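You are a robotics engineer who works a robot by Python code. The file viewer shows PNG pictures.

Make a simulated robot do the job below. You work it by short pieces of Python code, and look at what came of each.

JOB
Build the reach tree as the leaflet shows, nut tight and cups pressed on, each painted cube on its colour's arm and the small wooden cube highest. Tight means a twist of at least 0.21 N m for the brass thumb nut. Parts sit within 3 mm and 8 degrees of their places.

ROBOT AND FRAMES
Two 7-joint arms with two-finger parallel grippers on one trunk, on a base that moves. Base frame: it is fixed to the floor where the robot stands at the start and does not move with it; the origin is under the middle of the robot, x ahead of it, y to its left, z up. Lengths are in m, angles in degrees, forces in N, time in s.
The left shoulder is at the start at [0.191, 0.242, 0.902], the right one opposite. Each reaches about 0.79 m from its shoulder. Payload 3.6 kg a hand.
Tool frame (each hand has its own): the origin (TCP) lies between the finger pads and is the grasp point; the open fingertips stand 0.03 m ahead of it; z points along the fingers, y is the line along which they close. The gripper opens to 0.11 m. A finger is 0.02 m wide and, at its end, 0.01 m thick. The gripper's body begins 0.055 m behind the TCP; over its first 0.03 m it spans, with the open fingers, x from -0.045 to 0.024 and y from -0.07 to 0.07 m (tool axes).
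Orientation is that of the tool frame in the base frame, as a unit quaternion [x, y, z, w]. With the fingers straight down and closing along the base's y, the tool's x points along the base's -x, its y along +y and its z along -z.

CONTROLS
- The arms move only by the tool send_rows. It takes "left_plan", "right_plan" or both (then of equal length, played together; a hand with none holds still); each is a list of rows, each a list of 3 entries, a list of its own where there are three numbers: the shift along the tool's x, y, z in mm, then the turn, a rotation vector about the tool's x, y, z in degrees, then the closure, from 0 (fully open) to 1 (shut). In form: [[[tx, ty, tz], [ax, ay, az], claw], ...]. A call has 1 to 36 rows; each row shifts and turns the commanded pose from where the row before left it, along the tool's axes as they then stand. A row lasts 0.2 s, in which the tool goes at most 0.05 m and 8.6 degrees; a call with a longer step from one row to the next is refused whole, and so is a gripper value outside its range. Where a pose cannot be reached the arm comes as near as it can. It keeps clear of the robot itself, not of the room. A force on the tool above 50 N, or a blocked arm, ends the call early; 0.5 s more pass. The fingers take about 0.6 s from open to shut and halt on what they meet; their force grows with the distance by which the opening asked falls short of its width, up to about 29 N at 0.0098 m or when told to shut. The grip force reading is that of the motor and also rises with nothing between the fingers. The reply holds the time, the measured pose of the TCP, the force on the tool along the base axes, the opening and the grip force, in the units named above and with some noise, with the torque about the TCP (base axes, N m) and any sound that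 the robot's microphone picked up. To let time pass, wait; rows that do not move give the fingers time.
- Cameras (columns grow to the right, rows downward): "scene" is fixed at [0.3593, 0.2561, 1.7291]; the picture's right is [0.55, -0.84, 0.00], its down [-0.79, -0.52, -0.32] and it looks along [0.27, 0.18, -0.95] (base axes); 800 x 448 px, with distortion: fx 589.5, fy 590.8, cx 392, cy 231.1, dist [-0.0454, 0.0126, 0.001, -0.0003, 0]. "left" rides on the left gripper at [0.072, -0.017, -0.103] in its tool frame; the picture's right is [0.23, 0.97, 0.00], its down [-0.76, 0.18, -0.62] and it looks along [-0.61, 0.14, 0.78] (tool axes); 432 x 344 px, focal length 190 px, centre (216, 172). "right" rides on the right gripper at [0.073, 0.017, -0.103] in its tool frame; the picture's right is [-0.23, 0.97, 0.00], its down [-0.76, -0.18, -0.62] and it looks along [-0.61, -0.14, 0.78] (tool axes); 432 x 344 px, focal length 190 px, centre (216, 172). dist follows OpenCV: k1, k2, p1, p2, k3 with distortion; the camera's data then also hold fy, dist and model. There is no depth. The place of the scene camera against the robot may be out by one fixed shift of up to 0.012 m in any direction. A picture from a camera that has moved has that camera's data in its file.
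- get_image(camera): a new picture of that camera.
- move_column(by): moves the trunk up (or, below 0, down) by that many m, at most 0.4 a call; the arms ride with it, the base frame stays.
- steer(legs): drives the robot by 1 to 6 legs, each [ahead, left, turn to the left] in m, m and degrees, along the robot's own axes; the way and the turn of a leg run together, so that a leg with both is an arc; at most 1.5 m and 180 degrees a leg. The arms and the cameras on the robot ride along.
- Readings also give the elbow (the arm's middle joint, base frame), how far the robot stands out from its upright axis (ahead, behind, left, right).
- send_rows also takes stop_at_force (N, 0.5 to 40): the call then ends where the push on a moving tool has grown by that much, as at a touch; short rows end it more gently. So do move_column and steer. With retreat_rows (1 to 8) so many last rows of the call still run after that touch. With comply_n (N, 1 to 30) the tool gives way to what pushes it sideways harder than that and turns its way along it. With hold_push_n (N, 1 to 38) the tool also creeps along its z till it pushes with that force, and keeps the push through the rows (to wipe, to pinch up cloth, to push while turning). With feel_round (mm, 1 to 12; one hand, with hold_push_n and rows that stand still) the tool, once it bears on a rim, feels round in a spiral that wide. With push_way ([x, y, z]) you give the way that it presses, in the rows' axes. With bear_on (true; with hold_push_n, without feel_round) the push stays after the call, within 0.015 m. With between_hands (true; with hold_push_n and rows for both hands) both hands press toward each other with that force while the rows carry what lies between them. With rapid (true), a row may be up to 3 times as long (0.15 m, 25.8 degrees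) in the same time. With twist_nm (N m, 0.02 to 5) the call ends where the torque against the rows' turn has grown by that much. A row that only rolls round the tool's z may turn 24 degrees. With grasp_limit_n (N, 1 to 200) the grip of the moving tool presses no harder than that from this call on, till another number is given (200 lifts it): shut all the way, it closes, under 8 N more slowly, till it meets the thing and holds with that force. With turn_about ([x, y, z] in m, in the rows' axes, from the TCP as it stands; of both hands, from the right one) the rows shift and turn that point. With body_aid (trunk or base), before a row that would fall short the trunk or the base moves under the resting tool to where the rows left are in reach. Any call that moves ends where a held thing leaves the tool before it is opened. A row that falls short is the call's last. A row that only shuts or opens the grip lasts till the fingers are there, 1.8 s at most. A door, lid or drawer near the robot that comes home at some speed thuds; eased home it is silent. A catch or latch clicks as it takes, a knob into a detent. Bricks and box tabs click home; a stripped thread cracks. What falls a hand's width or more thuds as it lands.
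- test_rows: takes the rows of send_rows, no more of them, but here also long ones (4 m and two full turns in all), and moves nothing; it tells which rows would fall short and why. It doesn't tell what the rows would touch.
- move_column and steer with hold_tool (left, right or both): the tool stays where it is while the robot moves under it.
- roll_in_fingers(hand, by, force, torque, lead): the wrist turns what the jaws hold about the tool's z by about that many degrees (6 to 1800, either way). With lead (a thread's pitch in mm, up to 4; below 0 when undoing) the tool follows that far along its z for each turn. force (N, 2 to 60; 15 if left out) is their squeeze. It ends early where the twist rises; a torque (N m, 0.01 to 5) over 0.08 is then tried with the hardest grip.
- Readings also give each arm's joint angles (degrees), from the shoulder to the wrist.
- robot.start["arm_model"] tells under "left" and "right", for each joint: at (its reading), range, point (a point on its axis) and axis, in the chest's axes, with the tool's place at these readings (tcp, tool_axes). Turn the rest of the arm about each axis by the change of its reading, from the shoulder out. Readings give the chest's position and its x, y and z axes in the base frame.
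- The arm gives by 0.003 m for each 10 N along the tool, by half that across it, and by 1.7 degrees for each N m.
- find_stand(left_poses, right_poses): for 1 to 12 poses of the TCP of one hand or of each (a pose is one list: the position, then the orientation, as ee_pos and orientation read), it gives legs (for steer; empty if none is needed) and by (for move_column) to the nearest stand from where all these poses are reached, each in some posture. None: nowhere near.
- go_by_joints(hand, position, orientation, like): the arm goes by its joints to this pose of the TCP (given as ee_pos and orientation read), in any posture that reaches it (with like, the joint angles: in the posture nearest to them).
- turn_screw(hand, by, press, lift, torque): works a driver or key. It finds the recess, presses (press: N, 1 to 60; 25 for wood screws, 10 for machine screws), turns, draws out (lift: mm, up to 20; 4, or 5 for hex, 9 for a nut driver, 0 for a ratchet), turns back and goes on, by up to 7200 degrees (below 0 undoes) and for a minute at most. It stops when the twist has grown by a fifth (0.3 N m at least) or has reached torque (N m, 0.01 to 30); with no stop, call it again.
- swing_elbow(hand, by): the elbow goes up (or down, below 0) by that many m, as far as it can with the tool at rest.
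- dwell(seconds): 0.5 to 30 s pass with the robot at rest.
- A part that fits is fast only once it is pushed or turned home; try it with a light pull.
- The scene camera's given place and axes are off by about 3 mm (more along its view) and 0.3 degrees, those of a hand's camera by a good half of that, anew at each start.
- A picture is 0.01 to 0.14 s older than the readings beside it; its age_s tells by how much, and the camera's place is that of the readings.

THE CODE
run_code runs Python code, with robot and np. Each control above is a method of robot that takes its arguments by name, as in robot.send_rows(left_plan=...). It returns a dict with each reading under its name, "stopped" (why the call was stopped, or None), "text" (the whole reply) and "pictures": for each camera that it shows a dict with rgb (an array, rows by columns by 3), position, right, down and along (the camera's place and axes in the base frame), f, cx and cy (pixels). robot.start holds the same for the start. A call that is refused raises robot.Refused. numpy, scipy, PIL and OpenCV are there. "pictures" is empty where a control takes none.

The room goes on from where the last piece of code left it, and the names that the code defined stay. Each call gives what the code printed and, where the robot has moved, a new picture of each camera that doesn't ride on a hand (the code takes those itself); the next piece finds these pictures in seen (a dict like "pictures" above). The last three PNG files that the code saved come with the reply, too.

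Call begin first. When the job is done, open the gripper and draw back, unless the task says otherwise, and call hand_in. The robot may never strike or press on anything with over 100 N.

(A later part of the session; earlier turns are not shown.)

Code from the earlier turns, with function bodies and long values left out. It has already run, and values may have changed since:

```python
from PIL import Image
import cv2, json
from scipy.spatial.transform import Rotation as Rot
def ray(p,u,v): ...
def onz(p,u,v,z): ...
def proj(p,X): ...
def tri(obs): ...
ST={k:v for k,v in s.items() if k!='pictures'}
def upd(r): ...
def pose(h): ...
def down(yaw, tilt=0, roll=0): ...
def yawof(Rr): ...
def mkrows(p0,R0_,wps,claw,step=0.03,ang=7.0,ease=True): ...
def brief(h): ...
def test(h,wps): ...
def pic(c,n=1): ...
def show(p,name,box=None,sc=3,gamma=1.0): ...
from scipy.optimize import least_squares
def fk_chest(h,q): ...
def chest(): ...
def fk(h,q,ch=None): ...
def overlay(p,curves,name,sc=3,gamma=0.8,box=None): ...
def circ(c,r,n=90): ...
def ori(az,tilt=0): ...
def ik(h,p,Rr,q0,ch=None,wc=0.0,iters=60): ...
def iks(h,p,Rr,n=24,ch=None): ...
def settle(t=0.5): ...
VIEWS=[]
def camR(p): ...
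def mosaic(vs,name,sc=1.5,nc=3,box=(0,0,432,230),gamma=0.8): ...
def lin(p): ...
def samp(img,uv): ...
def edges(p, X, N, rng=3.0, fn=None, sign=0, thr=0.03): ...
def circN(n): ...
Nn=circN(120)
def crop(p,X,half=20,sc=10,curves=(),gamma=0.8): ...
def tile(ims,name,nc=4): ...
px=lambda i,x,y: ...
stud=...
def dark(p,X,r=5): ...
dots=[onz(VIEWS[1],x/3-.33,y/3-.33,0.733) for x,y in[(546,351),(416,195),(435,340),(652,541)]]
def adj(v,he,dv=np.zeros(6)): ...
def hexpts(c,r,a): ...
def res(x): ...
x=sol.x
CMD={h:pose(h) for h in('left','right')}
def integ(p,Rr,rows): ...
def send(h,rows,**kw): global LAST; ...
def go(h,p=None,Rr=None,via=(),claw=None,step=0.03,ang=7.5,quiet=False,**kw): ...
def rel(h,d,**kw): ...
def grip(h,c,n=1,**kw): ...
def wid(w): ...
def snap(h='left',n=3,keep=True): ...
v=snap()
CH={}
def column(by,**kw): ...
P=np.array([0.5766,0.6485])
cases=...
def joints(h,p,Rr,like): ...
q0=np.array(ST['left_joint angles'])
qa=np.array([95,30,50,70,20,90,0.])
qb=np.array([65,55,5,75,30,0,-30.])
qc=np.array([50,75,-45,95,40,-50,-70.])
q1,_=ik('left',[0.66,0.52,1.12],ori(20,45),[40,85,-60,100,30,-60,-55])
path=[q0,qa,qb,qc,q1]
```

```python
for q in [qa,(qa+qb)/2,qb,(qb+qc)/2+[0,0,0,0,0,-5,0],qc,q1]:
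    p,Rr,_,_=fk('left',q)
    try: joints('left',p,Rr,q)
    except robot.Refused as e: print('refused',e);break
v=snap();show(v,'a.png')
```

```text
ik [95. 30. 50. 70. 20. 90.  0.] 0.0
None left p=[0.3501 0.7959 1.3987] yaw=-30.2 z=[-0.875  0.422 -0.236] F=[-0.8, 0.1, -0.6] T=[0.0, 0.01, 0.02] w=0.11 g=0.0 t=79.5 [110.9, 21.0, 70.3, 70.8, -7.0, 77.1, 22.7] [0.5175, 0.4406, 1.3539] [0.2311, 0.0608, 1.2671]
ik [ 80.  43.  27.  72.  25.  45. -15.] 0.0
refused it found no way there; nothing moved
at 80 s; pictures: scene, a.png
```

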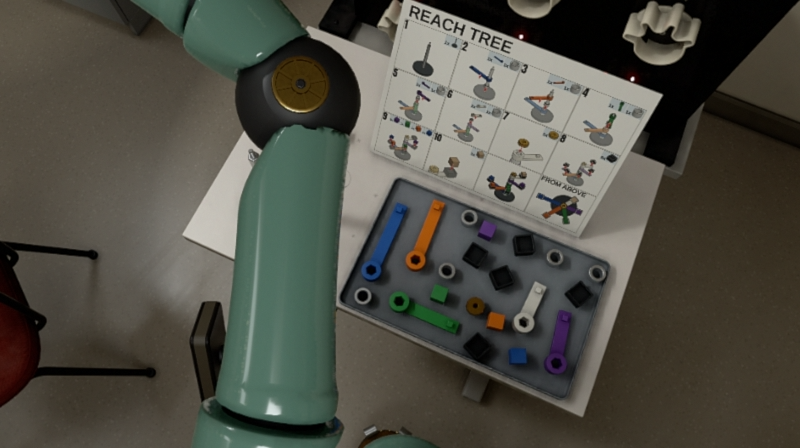

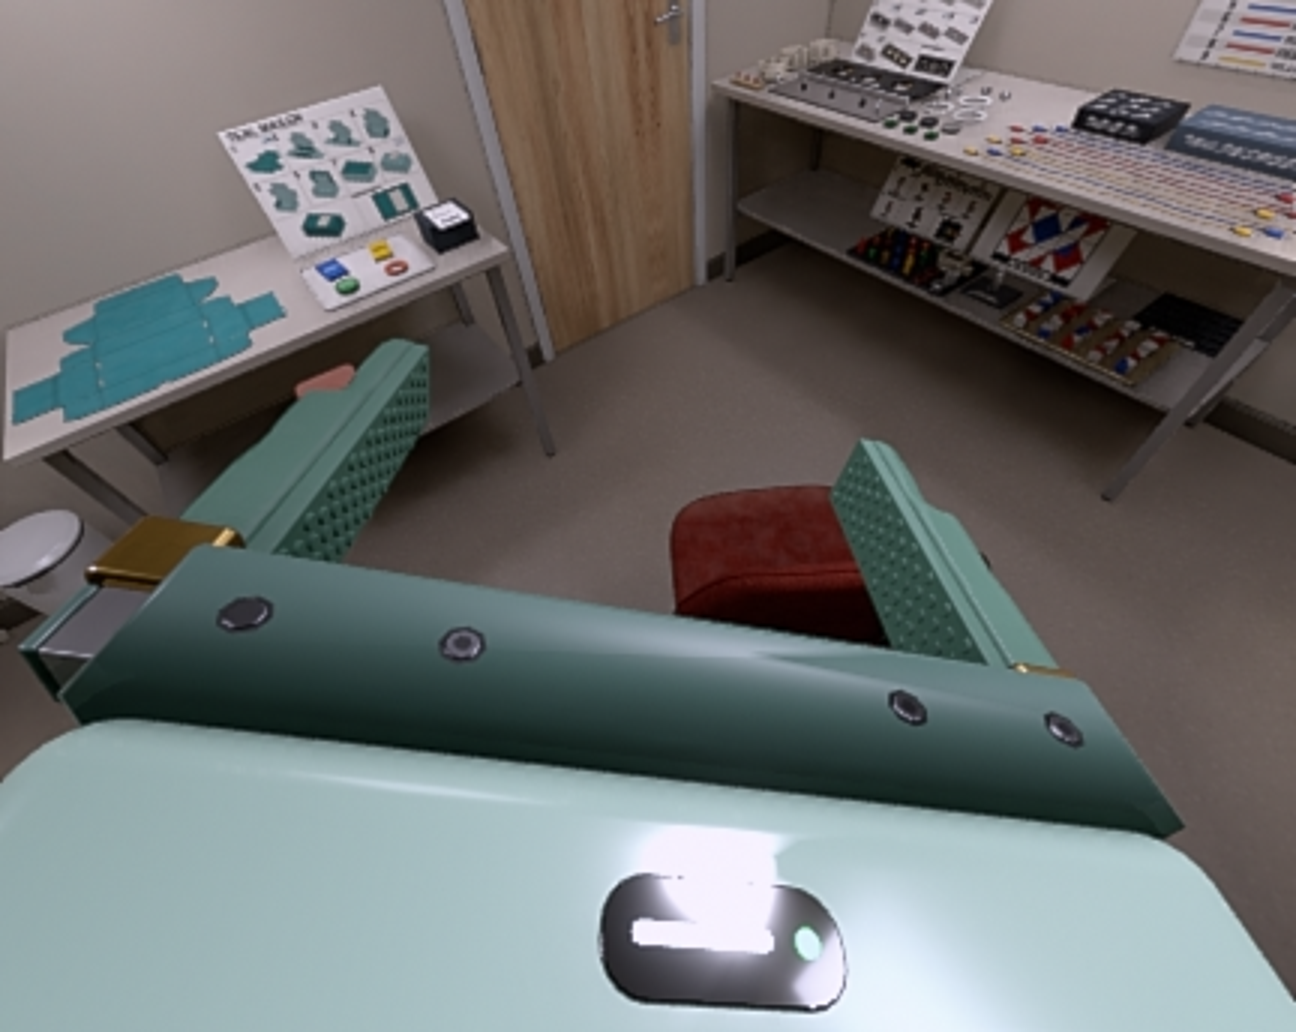

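```python
q0=np.array(ST['left_joint angles'])
cands=[np.array(x,float) for x in([50,45,25,65,0,10,-10],[60,40,40,60,0,30,0],[75,30,55,65,0,50,10])]
for q in cands:
    p,Rr,pts,_=fk('left',q);print(np.round(p,2),np.round(Rr.apply([0,0,1]),2),np.round(pts[3],2))
for q in [q1,qc]+cands:
    p,Rr,pts,_=fk('left',q)
    if p[2]<1.08: continue
    try: joints('left',p,Rr,q);break
    except robot.Refused as e: print('refused',e)
```

```text
[0.7  0.81 1.4 ] [0.54 0.49 0.68] [0.42 0.53 1.13]
[0.59 0.85 1.44] [0.1  0.57 0.81] [0.45 0.52 1.15]
[0.47 0.84 1.44] [-0.5   0.6   0.62] [0.5  0.48 1.19]
ik [ 51.  89. -47. 124.  72. -78. -95.] 0.0
None left p=[0.6592 0.5207 1.128 ] yaw=-160.1 z=[ 0.668  0.241 -0.704] F=[1.0, 0.2, 0.1] T=[0.03, -0.02, -0.03] w=0.11 g=0.1 t=86.1 [47.1, 89.5, -42.3, 124.6, 72.0, -77.7, -94.5] [0.2776, 0.6144, 1.2638] [0.2303, 0.0603, 1.2656]
at 86 s; pictures: scene
```

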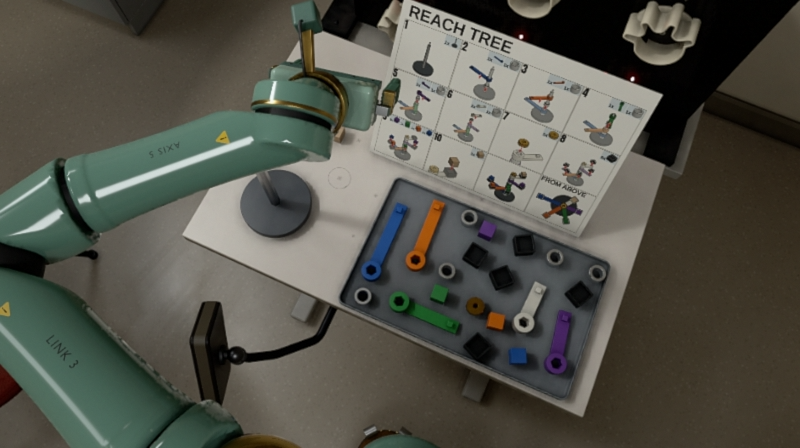

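```python
VIEWS.pop();VIEWS.pop() if VIEWS[-1]['tp'][2]>1.2 else None
n0=len(VIEWS)
seq=[([0.60,0.60,1.02],ori(45,45)),([0.575,0.647,0.99],ori(50,45)),([0.58,0.48,1.0],ori(20,45)),([0.58,0.40,0.88],ori(10,45)),([0.53,0.40,0.82],ori(10,45)),([0.62,0.38,0.82],ori(10,45)),([0.62,0.28,0.86],ori(-10,45)),([0.66,0.17,0.90],ori(-20,45))]
print(test('left',seq))
for p,Rr in seq:
    go('left',p,Rr); v=snap(); print(v['q'])
mosaic(VIEWS[n0:n0+4],'a.png',sc=2,nc=2);mosaic(VIEWS[n0+4:],'b.png',sc=2,nc=2)
```

```text
every row is in reach
left p=[0.5991 0.5978 1.0207] yaw=-135.0 z=[ 0.5    0.497 -0.709] F=[0.5, -0.2, 0.0] T=[-0.01, 0.0, -0.04] w=0.11 g=0.1 t=88.2 err [-0.9 -2.2  0.7] [-0.2  0.  -0. ] el [0.26 0.61 1.27]
[35.1, 94.1, -54.9, 122.0, 51.4, -75.8, -61.4]
left p=[0.5751 0.646  0.9892] yaw=-130.0 z=[ 0.452  0.543 -0.708] F=[0.8, 0.7, -0.2] T=[0.01, 0.04, 0.03] w=0.11 g=0.0 t=89.9 err [ 0.1 -1.  -0.8] [ 0.1  0.2 -0. ] el [0.25 0.62 1.28]
[31.4, 96.5, -59.3, 115.9, 45.0, -67.3, -57.7]
left p=[0.5801 0.4805 1.0004] yaw=-160.1 z=[ 0.664  0.244 -0.707] F=[0.2, 0.0, 0.1] T=[-0.01, -0.01, 0.02] w=0.11 g=0.1 t=92.2 err [0.1 0.5 0.4] [ 0.2  0.  -0.1] el [0.27 0.62 1.26]
[29.3, 92.6, -57.3, 137.0, 35.4, -70.2, -66.7]
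left p=[0.5808 0.3994 0.8792] yaw=-170.0 z=[ 0.696  0.125 -0.707] F=[0.4, -0.3, -0.7] T=[-0.01, -0.01, 0.02] w=0.11 g=0.0 t=94.3 err [ 0.8 -0.6 -0.8] [0.2 0.  0. ] el [0.3  0.59 1.15]
[26.9, 70.7, -70.8, 125.4, 13.7, -70.9, -66.3]
left p=[0.5312 0.3976 0.8185] yaw=-170.0 z=[ 0.696  0.124 -0.707] F=[0.1, 0.7, -0.6] T=[-0.01, 0.01, -0.01] w=0.11 g=0.0 t=96.0 err [ 1.2 -2.4 -1.5] [ 0.1  0.  -0. ] el [0.29 0.58 1.12]
[17.5, 67.3, -74.5, 119.6, -2.4, -69.1, -56.6]
left p=[0.6195 0.3798 0.8204] yaw=-169.9 z=[ 0.696  0.124 -0.707] F=[-1.2, -0.1, 0.1] T=[-0.01, 0.01, 0.01] w=0.11 g=0.2 t=97.9 err [-0.5 -0.2  0.4] [0.  0.  0.1] el [0.33 0.56 1.1 ]
[28.1, 58.5, -72.0, 109.6, 9.6, -65.9, -69.1]
left p=[0.6206 0.2807 0.8587] yaw=170.2 z=[ 0.697 -0.121 -0.707] F=[0.5, -0.2, 0.4] T=[-0.02, -0.03, -0.02] w=0.11 g=0.1 t=99.8 err [ 0.6  0.7 -1.3] [-0.   0.   0.2] el [0.36 0.54 1.1 ]
[36.3, 55.0, -78.2, 117.3, 13.9, -63.5, -85.1]
left p=[0.6597 0.1697 0.8999] yaw=160.0 z=[ 0.663 -0.241 -0.708] F=[0.0, -0.3, 0.4] T=[0.02, 0.01, 0.0] w=0.11 g=0.0 t=101.9 err [-0.3 -0.3 -0.1] [ 0.1  0.1 -0. ] el [0.42 0.48 1.08]
[46.7, 39.7, -79.3, 114.0, 28.3, -71.4, -95.7]
at 102 s; pictures: scene, a.png, b.png
```

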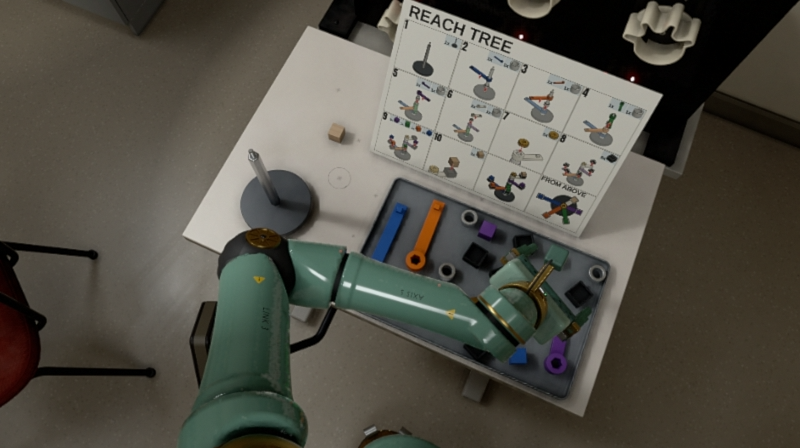

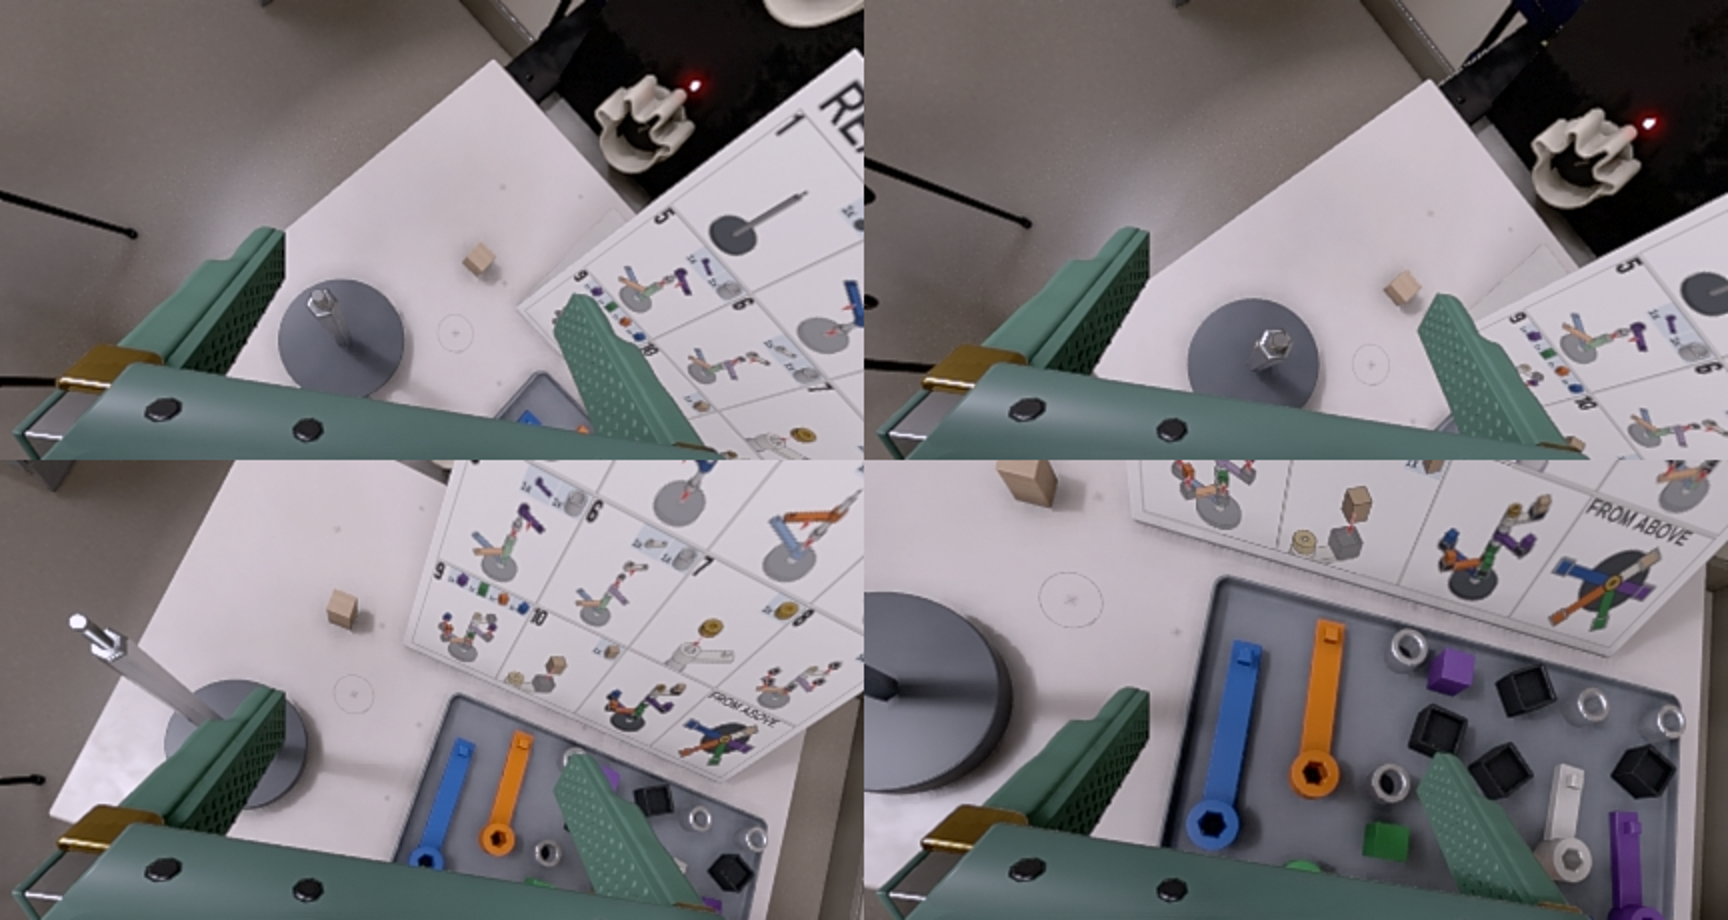

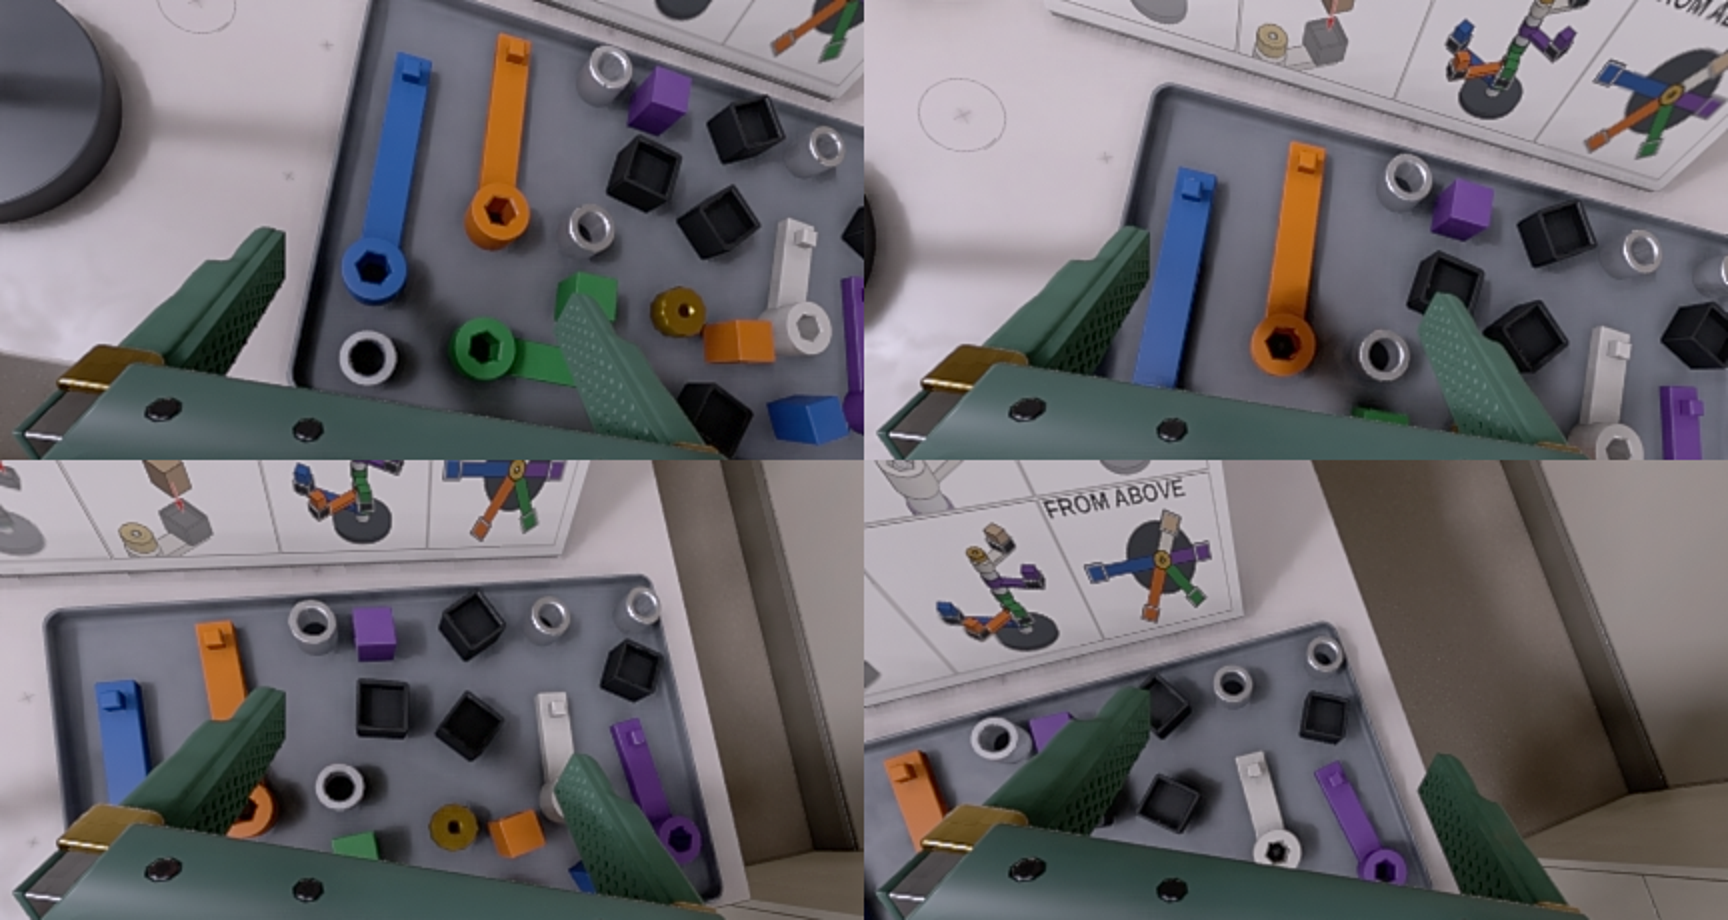

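```python
print(len(VIEWS),n0)
V=VIEWS[n0:]
def mp(k,x,y):  # mosaic coords -> (view,u,v)
    i=k+(1 if x>864 else 0)+(2 if y>460 else 0); return (V[i],(x%864+0.5)/2-0.5,(y%460+0.5)/2-0.5)
pts={'blue':[mp(4,373,265),mp(0,1211,823),mp(0,426,862)],
'orange':[mp(4,500,213),mp(4,1282,343),mp(0,1315,774),mp(0,498,839)],
'spB':[mp(4,591,227),mp(4,1384,354),mp(4,340,786),mp(0,1391,782)],
'spC':[mp(4,610,67),mp(4,1409,177),mp(4,313,621),mp(4,995,738),mp(0,1409,647)],
'spD':[mp(4,826,146),mp(4,1641,250),mp(4,551,616),mp(4,1234,684),mp(0,1592,705)],
'spE':[mp(4,644,606),mp(4,1325,654),mp(0,1670,720)],
'nut':[mp(4,685,310),mp(4,455,826)],
'white':[mp(4,808,327),mp(4,1277,853),mp(0,1572,860)],
'purple':[mp(4,681,838),mp(4,1384,866)],
'bluepeg':[mp(4,412,68),mp(4,1191,183),mp(4,112,698),mp(0,1247,654)],
'orangepeg':[mp(4,515,48),mp(4,1308,157),mp(4,217,634),mp(4,902,768),mp(0,1332,631)],
'pcube':[mp(4,667,89),mp(4,1469,202),mp(4,375,626),mp(0,1457,664)],
'stud':[mp(0,77,622),mp(0,318,296),mp(0,1277,343)]+[(VIEWS[i],*stud[i]) for i in(1,2,3,6,7)]}
PT={}
for k,o in pts.items():
    X,e=tri(o);PT[k]=X;print(k,X,e)
PT['spA']=onz(*mp(4,368,357),PT['spB'][2]);PT['green']=onz(*mp(4,484,347),PT['orange'][2]);print(PT['spA'],PT['green'])
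```

```text
26 18
blue [0.5632 0.4315 0.7466] [0.3, 0.4, 0.3]
orange [0.6223 0.3759 0.7391] [0.2, 2.5, 1.4, 1.1]
spB [0.6374 0.32   0.7389] [0.3, 1.5, 0.5, 1.4]
spC [0.7437 0.339  0.7404] [0.9, 1.8, 0.6, 0.6, 1.7]
spD [0.7636 0.1733 0.7391] [0.3, 2.3, 0.3, 0.4, 1.9]
spE [0.7787 0.0974 0.7394] [0.6, 0.5, 0.3]
nut [0.6116 0.2465 0.7383] [0.3, 0.3]
white [0.6302 0.1641 0.7433] [0.5, 0.9, 1.2]
purple [0.6042 0.0852 0.7442] [1.8, 1.8]
bluepeg [0.6893 0.4533 0.7351] [1.2, 3.1, 0.5, 2.2]
orangepeg [0.7338 0.3992 0.7337] [1.4, 1.8, 1.2, 1.2, 1.3]
pcube [0.7435 0.2992 0.743 ] [0.7, 1.1, 0.6, 0.8]
stud [0.5755 0.6478 0.9456] [1.7, 1.2, 2.9, 0.4, 2.0, 1.3, 1.3, 1.6]
[0.518  0.4174 0.7389] [0.545  0.3597 0.7391]
at 102 s; pictures: none, as the robot has not moved
```

```python
gm=np.full((344,432),255,np.uint8)
cv2.fillPoly(gm,[np.int32([(0,195),(25,168),(60,165),(98,125),(112,122),(128,108),(148,110),(148,145),(120,184),(294,212),(272,166),(284,142),(298,143),(324,170),(346,216),(380,228),(432,300),(432,344),(0,344)])],0)
gmc=np.full((344,432),255,np.uint8)
cv2.fillPoly(gmc,[np.int32([(0,225),(60,176),(186,192),(200,125),(235,127),(255,203),(370,222),(432,300),(432,344),(0,344)])],0)
gmc[:]=np.minimum(gmc,255)
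closed=[12,13,14,15]
sift=cv2.SIFT_create(contrastThreshold=0.02)
FE=[]
for i,v in enumerate(VIEWS):
    g=cv2.resize(cv2.cvtColor(v['rgb'],cv2.COLOR_RGB2GRAY),None,fx=2,fy=2,interpolation=cv2.INTER_CUBIC)
    m=cv2.erode(gmc if i in closed else gm,np.ones((7,7),np.uint8))
    k,d=sift.detectAndCompute(g,cv2.resize(m,None,fx=2,fy=2,interpolation=cv2.INTER_NEAREST))
    keep=[j for j in range(len(k)) if k[j].size<16]
    FE.append((np.array([(np.array(k[j].pt)-0.25+0.5)/2-0.5 for j in keep]),d[keep]))
print([len(f[0]) for f in FE])
par={}
def find(a):
    while par.setdefault(a,a)!=a:a=par[a]
    return a
bf=cv2.BFMatcher()
for i in range(len(VIEWS)):
    for j in range(i+1,len(VIEWS)):
        if len(FE[i][0])<3 or len(FE[j][0])<3: continue
        for m,n in bf.knnMatch(FE[i][1],FE[j][1],k=2):
            if m.distance<0.7*n.distance:
                a,b=FE[i][0][m.queryIdx],FE[j][0][m.trainIdx]
                try:X,e=tri([(VIEWS[i],*a),(VIEWS[j],*b)])
                except: continue
                if np.linalg.norm(proj(VIEWS[i],X)[0]-a)<2.5 and np.linalg.norm(proj(VIEWS[j],X)[0]-b)<2.5 and -0.1<X[2]<1.05: par[find((i,m.queryIdx))]=find((j,m.trainIdx))
tr={}
for a in list(par):tr.setdefault(find(a),[]).append(a)
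TR=[]
for t in tr.values():
    o={i:FE[i][0][k] for i,k in t}
    if len(o)<3:continue
    X,e=tri([(VIEWS[i],*uv) for i,uv in o.items()])
    if max(np.linalg.norm(proj(VIEWS[i],X)[0]-uv) for i,uv in o.items())<3 and np.ptp([VIEWS[i]['position'] for i in o],axis=0).max()>0.04: TR.append((X,o))
print(len(TR),np.bincount([i for X,o in TR for i in o]))
```

```text
[740, 640, 935, 1271, 1024, 653, 558, 396, 780, 844, 627, 294, 361, 273, 186, 202, 457, 809, 906, 791, 1732, 1383, 677, 1314, 916, 1174]
492 [122  91 116 134 134  93  58  15  93 164  90  22  22  17   8   5  40 154  79  99 217 126  44  95  53  18]
at 102 s; pictures: none, as the robot has not moved
```

```python
from scipy.sparse import lil_matrix
TR2=list(TR)
vidx={id(v):i for i,v in enumerate(VIEWS)}
for k,o in pts.items(): TR2.append((PT[k],{vidx[id(v)]:np.array([u,w]) for v,u,w in o}))
for j,X in enumerate(dots):
    X=np.array([*x[15+2*j:17+2*j],0.7215]);o={}
    for i,v in enumerate(VIEWS):
        uv=proj(v,X)[0]
        if 10<uv[0]<420 and 10<uv[1]<188 and (gmc if i in closed else gm)[int(uv[1])-5:int(uv[1])+6,int(uv[0])-5:int(uv[0])+6].all():
            d=dark(v,X,3)
            if d is not None:o[i]=d
    TR2.append((X,o));print(len(o))
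nv=len(VIEWS)
OFF=np.mean([v['tR'].inv().apply(v['position']-v['tp']) for v in VIEWS],0);RTC=Rot.concatenate([v['tR'].inv()*camR(v) for v in VIEWS]).mean();print(OFF,np.degrees(RTC.as_rotvec()))
def fused(v,OFF=OFF,RTC=RTC):
    R2=camR(v)*RTC.inv();p2=v['position']-R2.apply(OFF)
    return (v['tp']+p2)/2,Rot.concatenate([v['tR'],R2]).mean()
FP=np.array([fused(v)[0] for v in VIEWS]);FR=Rot.concatenate([fused(v)[1] for v in VIEWS])
oi=np.array([i for X,o in TR2 for i in o]);oj=np.array([j for j,(X,o) in enumerate(TR2) for i in o]);ouv=np.array([uv for X,o in TR2 for uv in o.values()])
def unpack(y): return y[:3],y[3:6],y[6],y[7],y[8:8+6*nv].reshape(nv,6),y[8+6*nv:].reshape(-1,3)
def res2(y):
    dt,dr,df,k1,DV,X=unpack(y)
    Rt=Rot.from_rotvec(DV[:,3:])*FR;Pc=FP+DV[:,:3]+Rt.apply(OFF+dt);Rc=(Rt*RTC*Rot.from_rotvec(dr)).as_matrix()
    c=np.einsum('nij,ni->nj',Rc[oi],X[oj]-Pc[oi]);xy=c[:,:2]/c[:,2:];xy=xy*(1+k1*(xy**2).sum(1,keepdims=True))
    e=(xy*190.2*(1+df)+[215.5+PP,171.5+PP]-ouv).ravel()/0.3
    e=np.sign(e)*np.sqrt(2*np.log1p(e*e/2))
    return np.r_[e,dt/0.003,dr/0.01,df/0.01,k1/0.01,(DV/([0.0007]*3+[0.002]*3)).ravel(),(X[-4:,2]-0.7205)/0.0007]
y0=np.r_[np.zeros(8+6*nv),np.array([X for X,o in TR2]).ravel()]
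PP=0.0
m=len(res2(y0));sp=lil_matrix((m,len(y0)),dtype=int)
for n in range(len(oi)):
    sp[2*n:2*n+2,:8]=1;sp[2*n:2*n+2,8+6*oi[n]:14+6*oi[n]]=1;sp[2*n:2*n+2,8+6*nv+3*oj[n]:11+6*nv+3*oj[n]]=1
for k in range(8+6*nv):sp[2*len(oi)+k,k]=1
for k in range(4):sp[m-4+k,len(y0)-12+3*k+2]=1
from scipy.optimize._numdiff import approx_derivative,group_columns
import scipy.sparse as sps, scipy.sparse.linalg as spl
sp=sp.tocsr();grp=group_columns(sp)
def solve(y):
    lam=1e-3;r=res2(y)
    for it in range(40):
        J=approx_derivative(res2,y,method='2-point',abs_step=1e-7,sparsity=(sp,grp));A=(J.T@J).tocsc()
        while lam<1e3:
            yn=y-spl.spsolve(A+lam*sps.diags(A.diagonal()),J.T@r);rn=res2(yn)
            if rn@rn<r@r:y,r=yn,rn;lam/=5;break
            lam*=5
    return y,r,A
for PP in(0.0,0.5):
    y,r,A=solve(y0);dt,dr,df,k1,DV,X=unpack(y)
    sd=np.sqrt(np.diag(np.linalg.inv(A.toarray()))[:8])
    print(PP,r@r,len(r),'dt',dt*1000,'dr',np.degrees(dr),df,k1,'sd',sd*1000)
print(np.round(DV*1000,1)); print(X[-4:])
for k,Xk in zip(pts,X[len(TR):]):print(k,Xk)
```

```text
10
11
10
9
[ 0.0725 -0.0167 -0.1032] [-32.5242 -25.8024  73.7739]
0.0 2310.1964554762717 4570 dt [ 0.5264 -0.4387  0.9073] dr [0.1704 0.1446 0.0793] 0.00046819634044590556 0.0006616295087867325 sd [0.2708 0.1936 0.5261 0.6227 0.6586 1.1121 1.2331 0.5905]
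0.5 2349.5578364615667 4570 dt [ 0.7467 -0.1221  0.3711] dr [0.0681 0.2053 0.1152] 0.002279177955061653 5.878384442020787e-05 sd [0.2708 0.1941 0.5271 0.6257 0.6598 1.1134 1.232  0.5888]
[[-0.2 -0.1 -0.   0.4  0.4  0.5]
 [ 0.1 -0.3  0.6  1.5 -1.2 -0.5]
 [-0.7 -0.5 -0.3 -0.1 -0.2  0.8]
 [ 0.1 -0.5 -0.7 -0.4 -1.4  0.8]
 [-0.3 -0.3  0.  -1.4  0.3  0.7]
 [ 0.4  0.  -0.1 -0.4  0.6 -0.1]
 [ 0.2 -0.4 -0.3 -0.3 -0.2 -0.9]
 [ 0.   0.2  0.2 -0.2  1.4  0.9]
 [-0.4 -0.4  0.4 -0.5  0.4 -1.3]
 [-0.4  0.5 -0.  -0.2 -0.2 -0.5]
 [ 0.5 -0.3  0.1 -0.1  0.9 -0.6]
 [ 0.2  0.5 -0.3  1.4 -0.2  1. ]
 [ 0.4  0.4 -1.1 -2.1 -0.6 -0.4]
 [ 0.2 -0.  -0.1 -0.6  0.3 -1.8]
 [ 0.4 -0.5  0.3 -0.2 -0.2 -0.5]
 [-0.4  0.3  0.5  0.3 -0.2  0.2]
 [-0.1  0.3  0.6  0.9  0.7  1. ]
 [-0.   0.4  0.  -0.3 -0.1  0.6]
 [ 0.2  0.3  0.2 -1.  -1.3 -1.3]
 [ 0.4  0.9  0.1  0.3  0.6 -0.1]
 [ 0.2 -0.7  0.7  0.5  0.1 -0.6]
 [ 0.8  0.2  0.4  0.3 -0.2  1.4]
 [ 0.3  0.2 -0.   1.2 -0.2  0.8]
 [-1.  -0.3 -0.8  0.6  0.8  2. ]
 [-0.4  0.3  0.2 -0.  -0.2  0.3]
 [-0.4  0.   0.2 -0.1 -0.  -1. ]]
[[0.685  0.5836 0.7203]
 [0.605  0.4972 0.7204]
 [0.6929 0.5074 0.7203]
 [0.8397 0.6959 0.7205]]
blue [0.5656 0.4308 0.7467]
orange [0.6231 0.3753 0.7418]
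spB [0.6384 0.3194 0.7402]
spC [0.7454 0.3377 0.7402]
spD [0.7647 0.1718 0.7395]
spE [0.7806 0.095  0.739 ]
nut [0.6129 0.2458 0.7394]
white [0.6321 0.1627 0.7435]
purple [0.6034 0.0861 0.748 ]
bluepeg [0.69   0.4521 0.7355]
orangepeg [0.7353 0.3982 0.7337]
pcube [0.744  0.2981 0.7435]
stud [0.5766 0.6484 0.9434]
at 102 s; pictures: none, as the robot has not moved
```

```python
PP=0.0;y,r,A=solve(y0);dt,dr,df,k1,DV,X=unpack(y)
CAMT=OFF+dt;CAMR=RTC*Rot.from_rotvec(dr)
def cal(v,dv=np.zeros(6),tp=None):
    q=dict(v);p,Rr=tp or fused(v);p=p+dv[:3];Rr=Rot.from_rotvec(dv[3:])*Rr
    q['position']=p+Rr.apply(CAMT);q['right'],q['down'],q['along']=(Rr*CAMR).as_matrix().T
    q['cx'],q['cy'],q['f']=215.5,171.5,190.25;q['P'],q['R']=p,Rr;return q
CV=[cal(v,DV[i]) for i,v in enumerate(VIEWS)]
for v in CV[8:]:print(np.round((v['P']-v['cp'])*1000,1),np.round(np.degrees((v['R']*v['cR'].inv()).as_rotvec()),2))
def ortho(p,c,half=0.03,res=0.0001,z=None,curves=(),gamma=0.8,grid=0.01):
    # top view, base +x up, +y left
    c=np.array(c,float);hx,hy=(half,half) if np.isscalar(half) else half
    a=np.arange(hx,-hx,-res)-res/2;b=np.arange(hy,-hy,-res)-res/2
    G=np.stack(np.meshgrid(a,b,indexing='ij'),-1);Pw=c+np.concatenate([G,0*G[...,:1]],-1).reshape(-1,3)
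    uv=proj(p,Pw).reshape(G.shape).astype(np.float32)
    w=cv2.remap((255*(p['rgb']/255.)**gamma).astype(np.uint8),uv[...,0],uv[...,1],cv2.INTER_CUBIC)
    T=lambda X:(int(round(((hy-(X[1]-c[1]))/res-0.5)*16)),int(round(((hx-(X[0]-c[0]))/res-0.5)*16)))
    if grid:
        for i in np.arange(-30,31)*grid:
            for j in np.arange(-30,31)*grid:
                if abs(i)<hx and abs(j)<hy: cv2.circle(w,T(c+[i,j,0]),20,(255,255,0),-1,cv2.LINE_AA,4)
    for Xs,col in curves:
        for Xp in np.atleast_2d(Xs):
            o=p['position'];Xq=o+(Xp-o)*(c[2]-o[2])/(Xp[2]-o[2]);cv2.circle(w,T(Xq),16,col,-1,cv2.LINE_AA,4)
    return w
Image.fromarray(ortho(CV[22],[0.62,0.37,0.742],(0.15,0.14),0.00025)).save('a.png')
tile([ortho(CV[i],[0.5766,0.6484,0.926],0.02,0.0001,grid=0.005,curves=[(hexpts([0.5766,0.6484,0.926],0.0075,np.radians(35.3)),(255,0,0))]) for i in(19,18,3,4,2,5,6,7)],'b.png')
```

```text
[-1.1  1.6  0.9] [ 0.03 -0.11  0.07]
[-0.7  1.8  1.4] [-0.01 -0.01  0.38]
[-2.1 -1.1  1.9] [0.03 0.05 0.43]
[-0.  -0.3  1. ] [ 0.03 -0.    0.51]
[ 0.5 -0.2  1.2] [-0.06  0.12  0.45]
[0.9 0.3 2.3] [-0.05  0.11  0.37]
[ 0.6 -0.3  0. ] [ 0.07  0.03 -0.04]
[0.4 0.6 0.1] [-0.04  0.   -0.11]
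[-1.3 -0.1 -0.2] [-0.06 -0.46 -0.27]
[-1.3  1.3  0.6] [-0.13 -0.45 -0.27]
[-1.3 -1.1  0.9] [-0.25 -0.05  0.  ]
[ 0.8 -0.3 -0.6] [0.05 0.18 0.01]
[0.1 0.4 1. ] [0.1  0.02 0.04]
[ 1.4 -0.2  0.1] [ 0.07 -0.02  0.09]
[ 1.  -1.8 -1.7] [0.17 0.01 0.09]
[-1.2  0.1 -0. ] [0.14 0.03 0.12]
[ 0.2  1.3 -1.7] [-0.13 -0.05  0.09]
[-0.9 -0.2 -0.4] [ 0.04 -0.09 -0.04]
at 102 s; pictures: a.png, b.png
```

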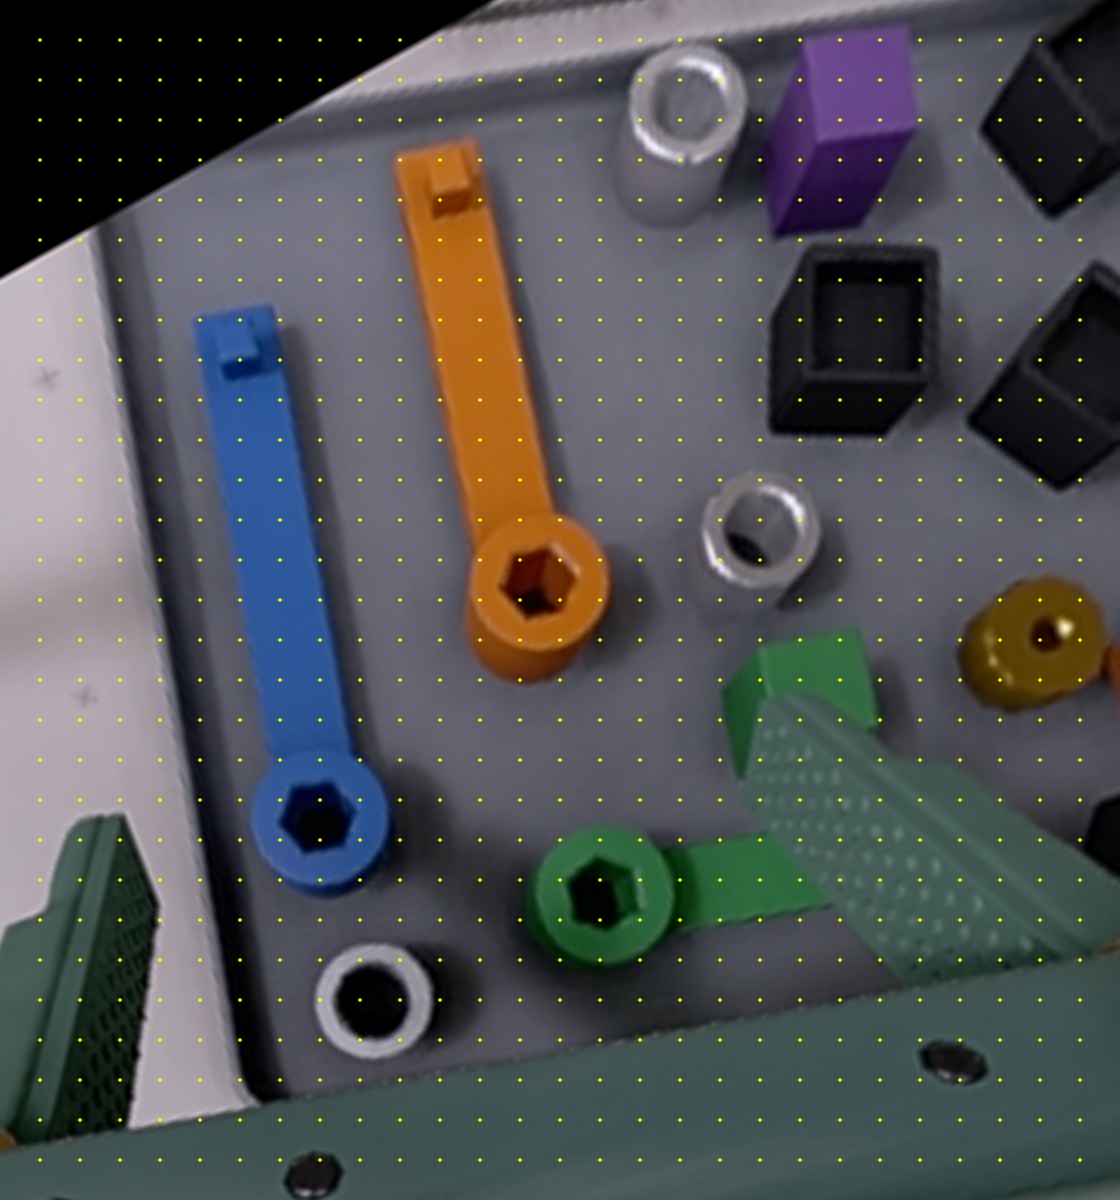

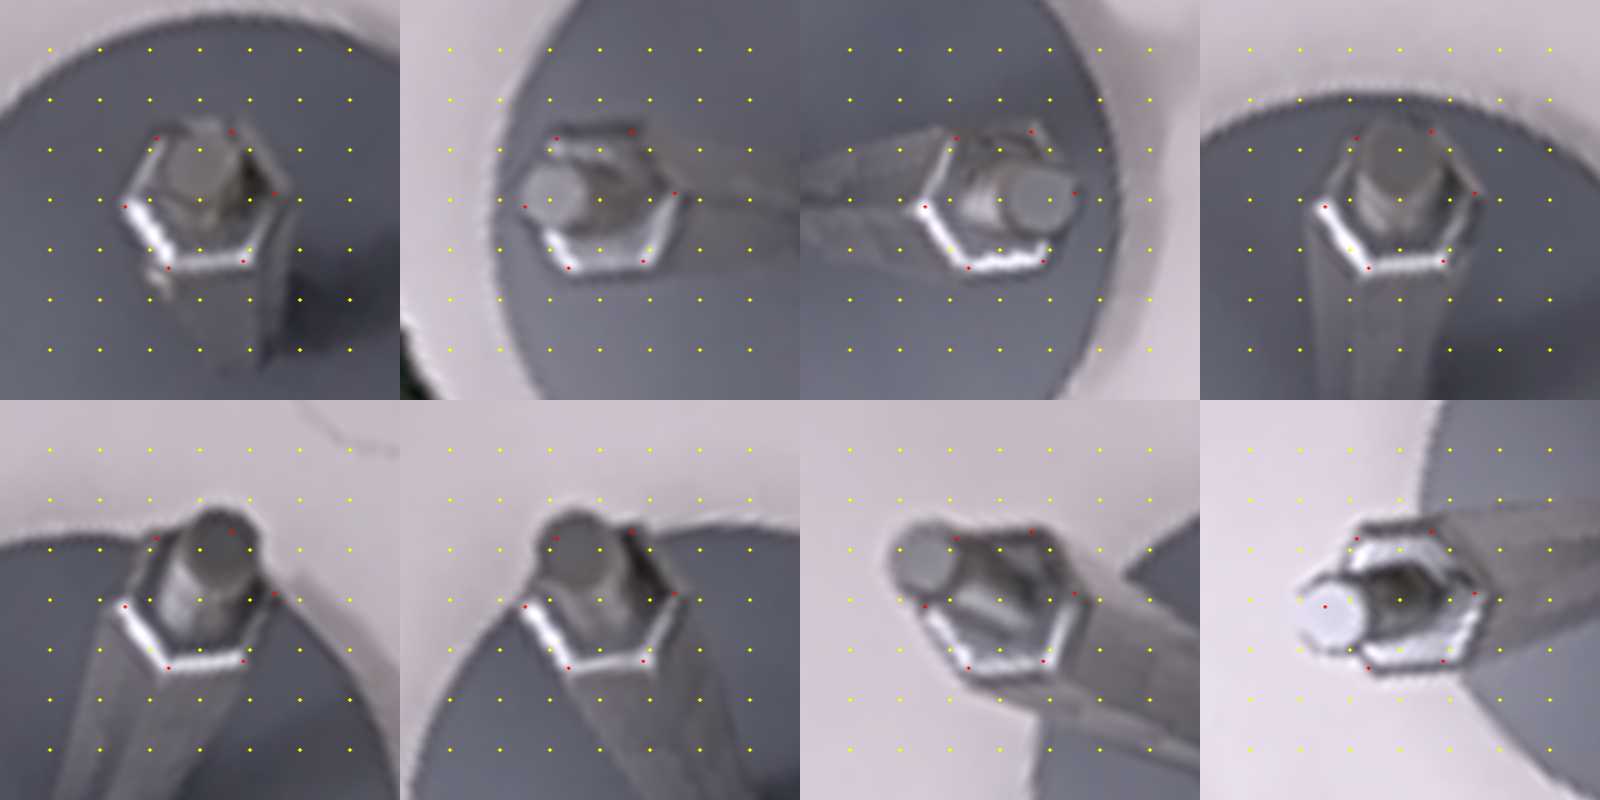

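```python
GP=np.array([0,0,0.02])
def tcp(gp,Rr,g=GP): return np.array(gp,float)-Rr.apply(g)
def look(h='left',n=3):
    return cal(snap(h,n,keep=False))
def fitcirc(p,c,r,rng=(3,2),sign=0,fn=None,sel=None,thr=0.04,fixr=False):
    x=np.r_[c[:2],r];z=c[2]
    for g in rng:
        E,n,ok=edges(p,np.r_[x[:2],z]+x[2]*Nn,Nn,g,fn=fn,sign=sign,thr=thr)
        if sel is not None: ok&=sel
        f=lambda x:np.r_[np.sum((proj(p,np.r_[x[:2],z]+x[2]*Nn)-E)*n,1)[ok],(x[2]-r)*(1e5 if fixr else 0)]
        s_=least_squares(f,x,loss='cauchy',f_scale=0.2,x_scale=1e-3);x=s_.x
    return np.r_[x[:2],z],x[2],int(ok.sum()),round(float(np.median(np.abs(s_.fun))),2)
Ra=ori(10,45)
print(test('left',[(tcp([0.518,0.4174,0.85],Ra),Ra),(tcp([0.518,0.4174,0.735],Ra),Ra),(tcp([0.53,0.48,0.99],Ra),Ra),(tcp([*P,0.99],ori(50,45)),ori(50,45)),(tcp([*P,0.75],ori(50,45)),ori(50,45))]))
go('left',tcp([0.518,0.4174,0.85],Ra),Ra,claw=wid(0.04))
go('left',tcp([0.518,0.4174,0.775],Ra),Ra)
v=look();print(v['q'])
f=fitcirc(v,[0.518,0.4174,0.740],0.0145,sign=-1);print(f,fitcirc(v,[0.518,0.4174,0.740],0.0095,sign=1))
show(v,'a.png',gamma=0.8,box=(60,0,380,230),sc=4)
Image.fromarray(ortho(v,f[0],0.05,0.000125,curves=[(circ(f[0],f[1],40),(255,0,0))])).save('b.png')
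```

```text
left hand would fall short: row 3 (row 3: joint 4 at its end (1 is at the shoulder); short by 0.011 m and 0.0 degrees; another posture of the arm reaches the last pose; with body_aid the robot looks for a place from which the rows are in reach)
left p=[0.5038 0.4155 0.8662] yaw=-170.2 z=[ 0.696  0.121 -0.708] F=[-0.2, 1.2, 0.5] T=[0.01, -0.01, 0.01] w=0.0394 g=0.0 t=104.9 err [-0.3  0.6  2.1] [ 0.   0.1 -0.2] el [0.27 0.6  1.18]
left p=[0.5037 0.4145 0.79  ] yaw=-170.1 z=[ 0.696  0.123 -0.707] F=[-1.0, -0.1, -0.4] T=[-0.01, 0.02, -0.02] w=0.0394 g=0.0 t=106.2 err [-0.4 -0.4  0.9] [ 0.1  0.  -0.1] el [0.28 0.58 1.12]
[16.3, 68.0, -79.9, 115.0, -11.4, -66.0, -49.0]
(array([0.5202, 0.4161, 0.74  ]), np.float64(0.0146692056482841), 108, 0.12) (array([0.5203, 0.4164, 0.74  ]), np.float64(0.009787948012704786), 120, 0.09)
at 107 s; pictures: scene, a.png, b.png
```

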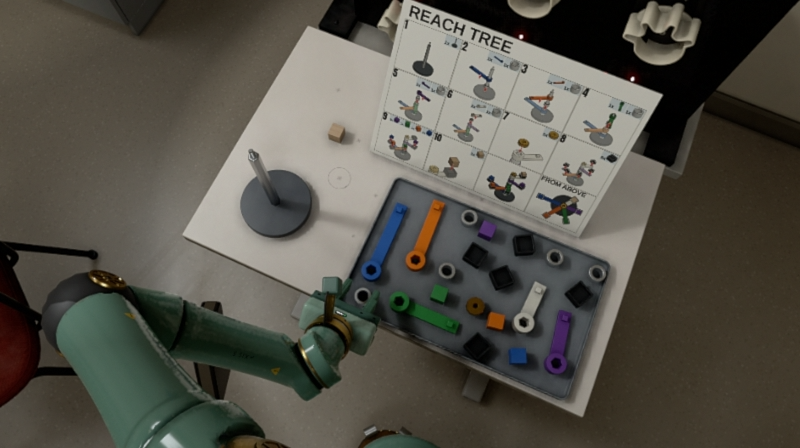

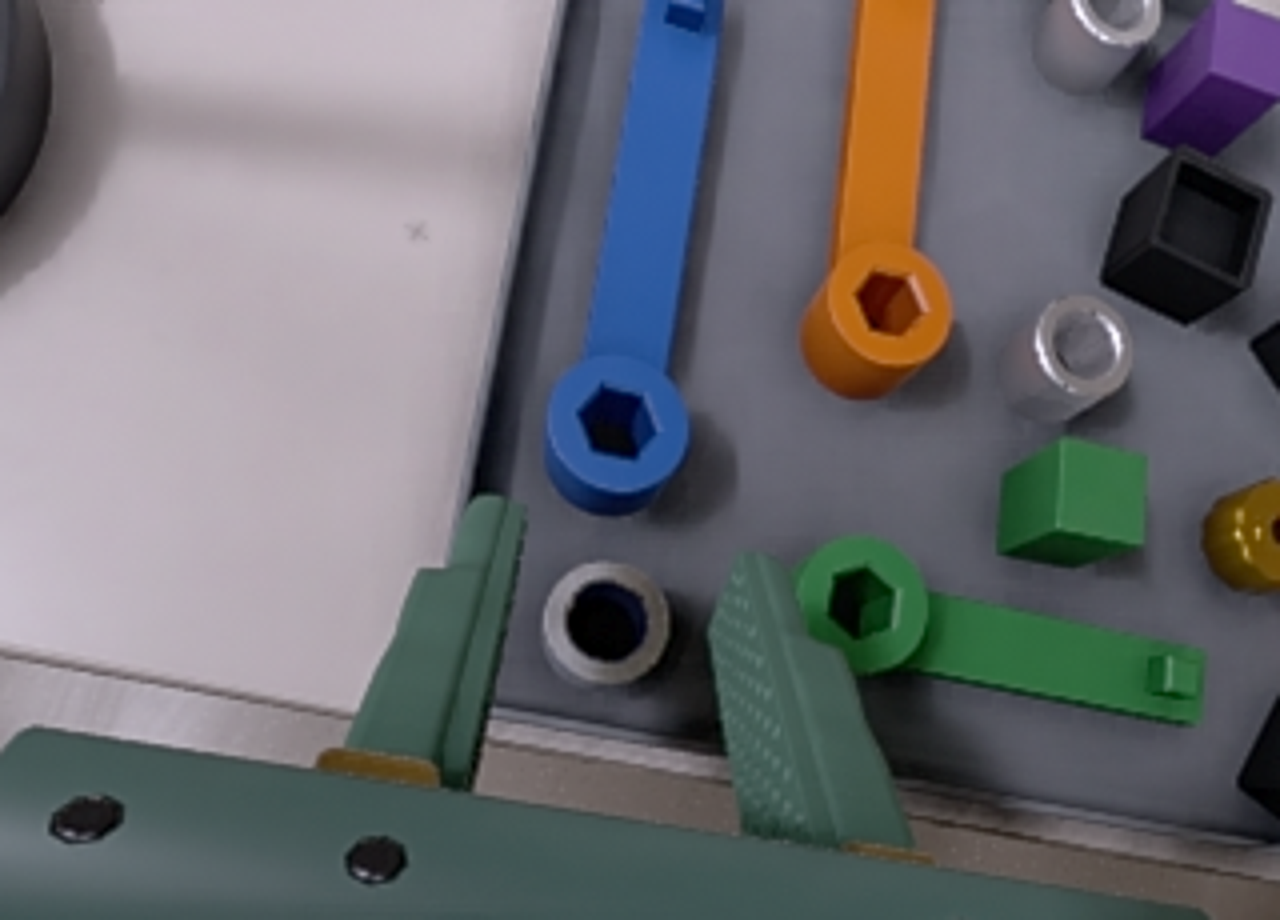

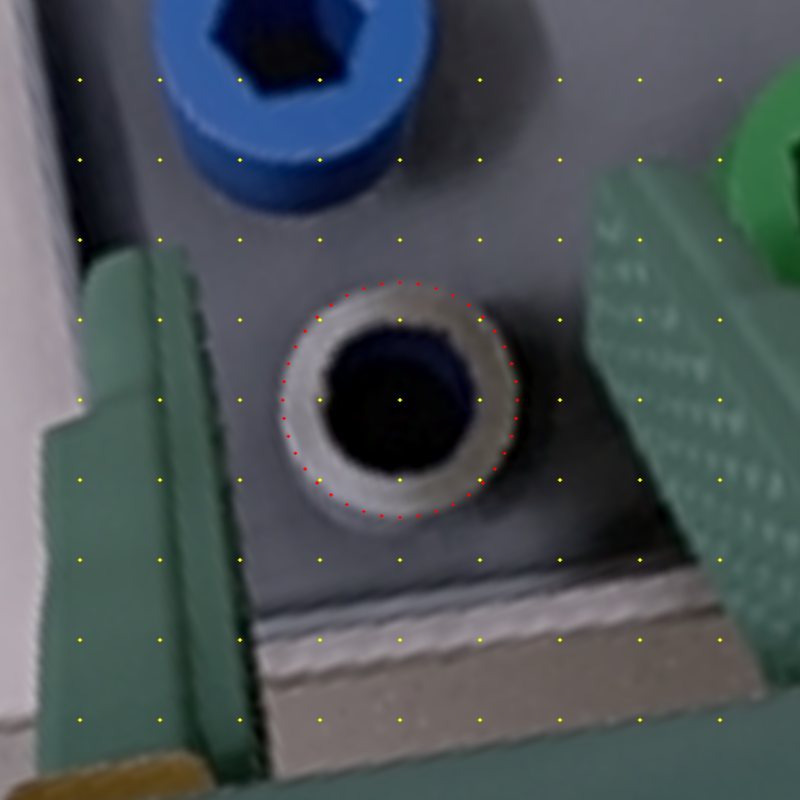

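```python
vA=[v]
def bias(v): return v['P']-v['cp']
c=np.array([0.5202,0.4162,0.0])
print(bias(v))
b=bias(v)*[1,1,0]
go('left',tcp(c+[0,0,0.750],Ra)-b,Ra,claw=wid(0.039),step=0.01)
v=look();vA.append(v);print('gp',v['P']+v['R'].apply(GP),fitcirc(v,[0.520,0.416,0.740],0.0145,sign=-1))
go('left',tcp(c+[0,0,0.730],Ra)-b,Ra,step=0.0015,stop_at_force=2.5)
v=look();vA.append(v);print('gp',v['P']+v['R'].apply(GP),fitcirc(v,[0.520,0.416,0.740],0.0145,sign=-1),ST['left_wrist_force'])
show(v,'a.png',gamma=0.8,box=(60,0,380,230),sc=4)
```

```text
[-0.0005  0.0003  0.0012]
left p=[0.5076 0.415  0.7663] yaw=-170.1 z=[ 0.696  0.123 -0.707] F=[0.1, 0.1, -0.6] T=[0.02, 0.03, 0.01] w=0.0394 g=0.1 t=107.8 err [0.8 1.5 2.2] [ 0.1  0.  -0.1] el [0.28 0.57 1.11]
gp [0.5208 0.418  0.7522] (array([0.5202, 0.4169, 0.74  ]), np.float64(0.014803515895926522), 95, 0.12)
  >> stopped in row 12 (left hand): the force on the tool changed by as much as was asked; the commanded pose now lies on the row's line, as far along as the tool got ["stopped in row 12 (left hand): the force on the tool changed by as much as was asked; the commanded pose now lies on the row's line, as far along as the tool got"]
left p=[0.508  0.4135 0.753 ] yaw=-170.0 z=[ 0.696  0.124 -0.707] F=[0.7, -0.4, 1.0] T=[-0.05, -0.03, 0.02] w=0.0397 g=0.2 t=111.2 err [1.2 0.  8.9] [ 0.1  0.  -0. ] el [0.28 0.56 1.1 ]
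gp [0.521  0.417  0.7378] (array([0.5195, 0.4162, 0.74  ]), np.float64(0.014527947239803591), 120, 0.15) [0.4, -1.1, 1.1]
at 112 s; pictures: scene, a.png
```

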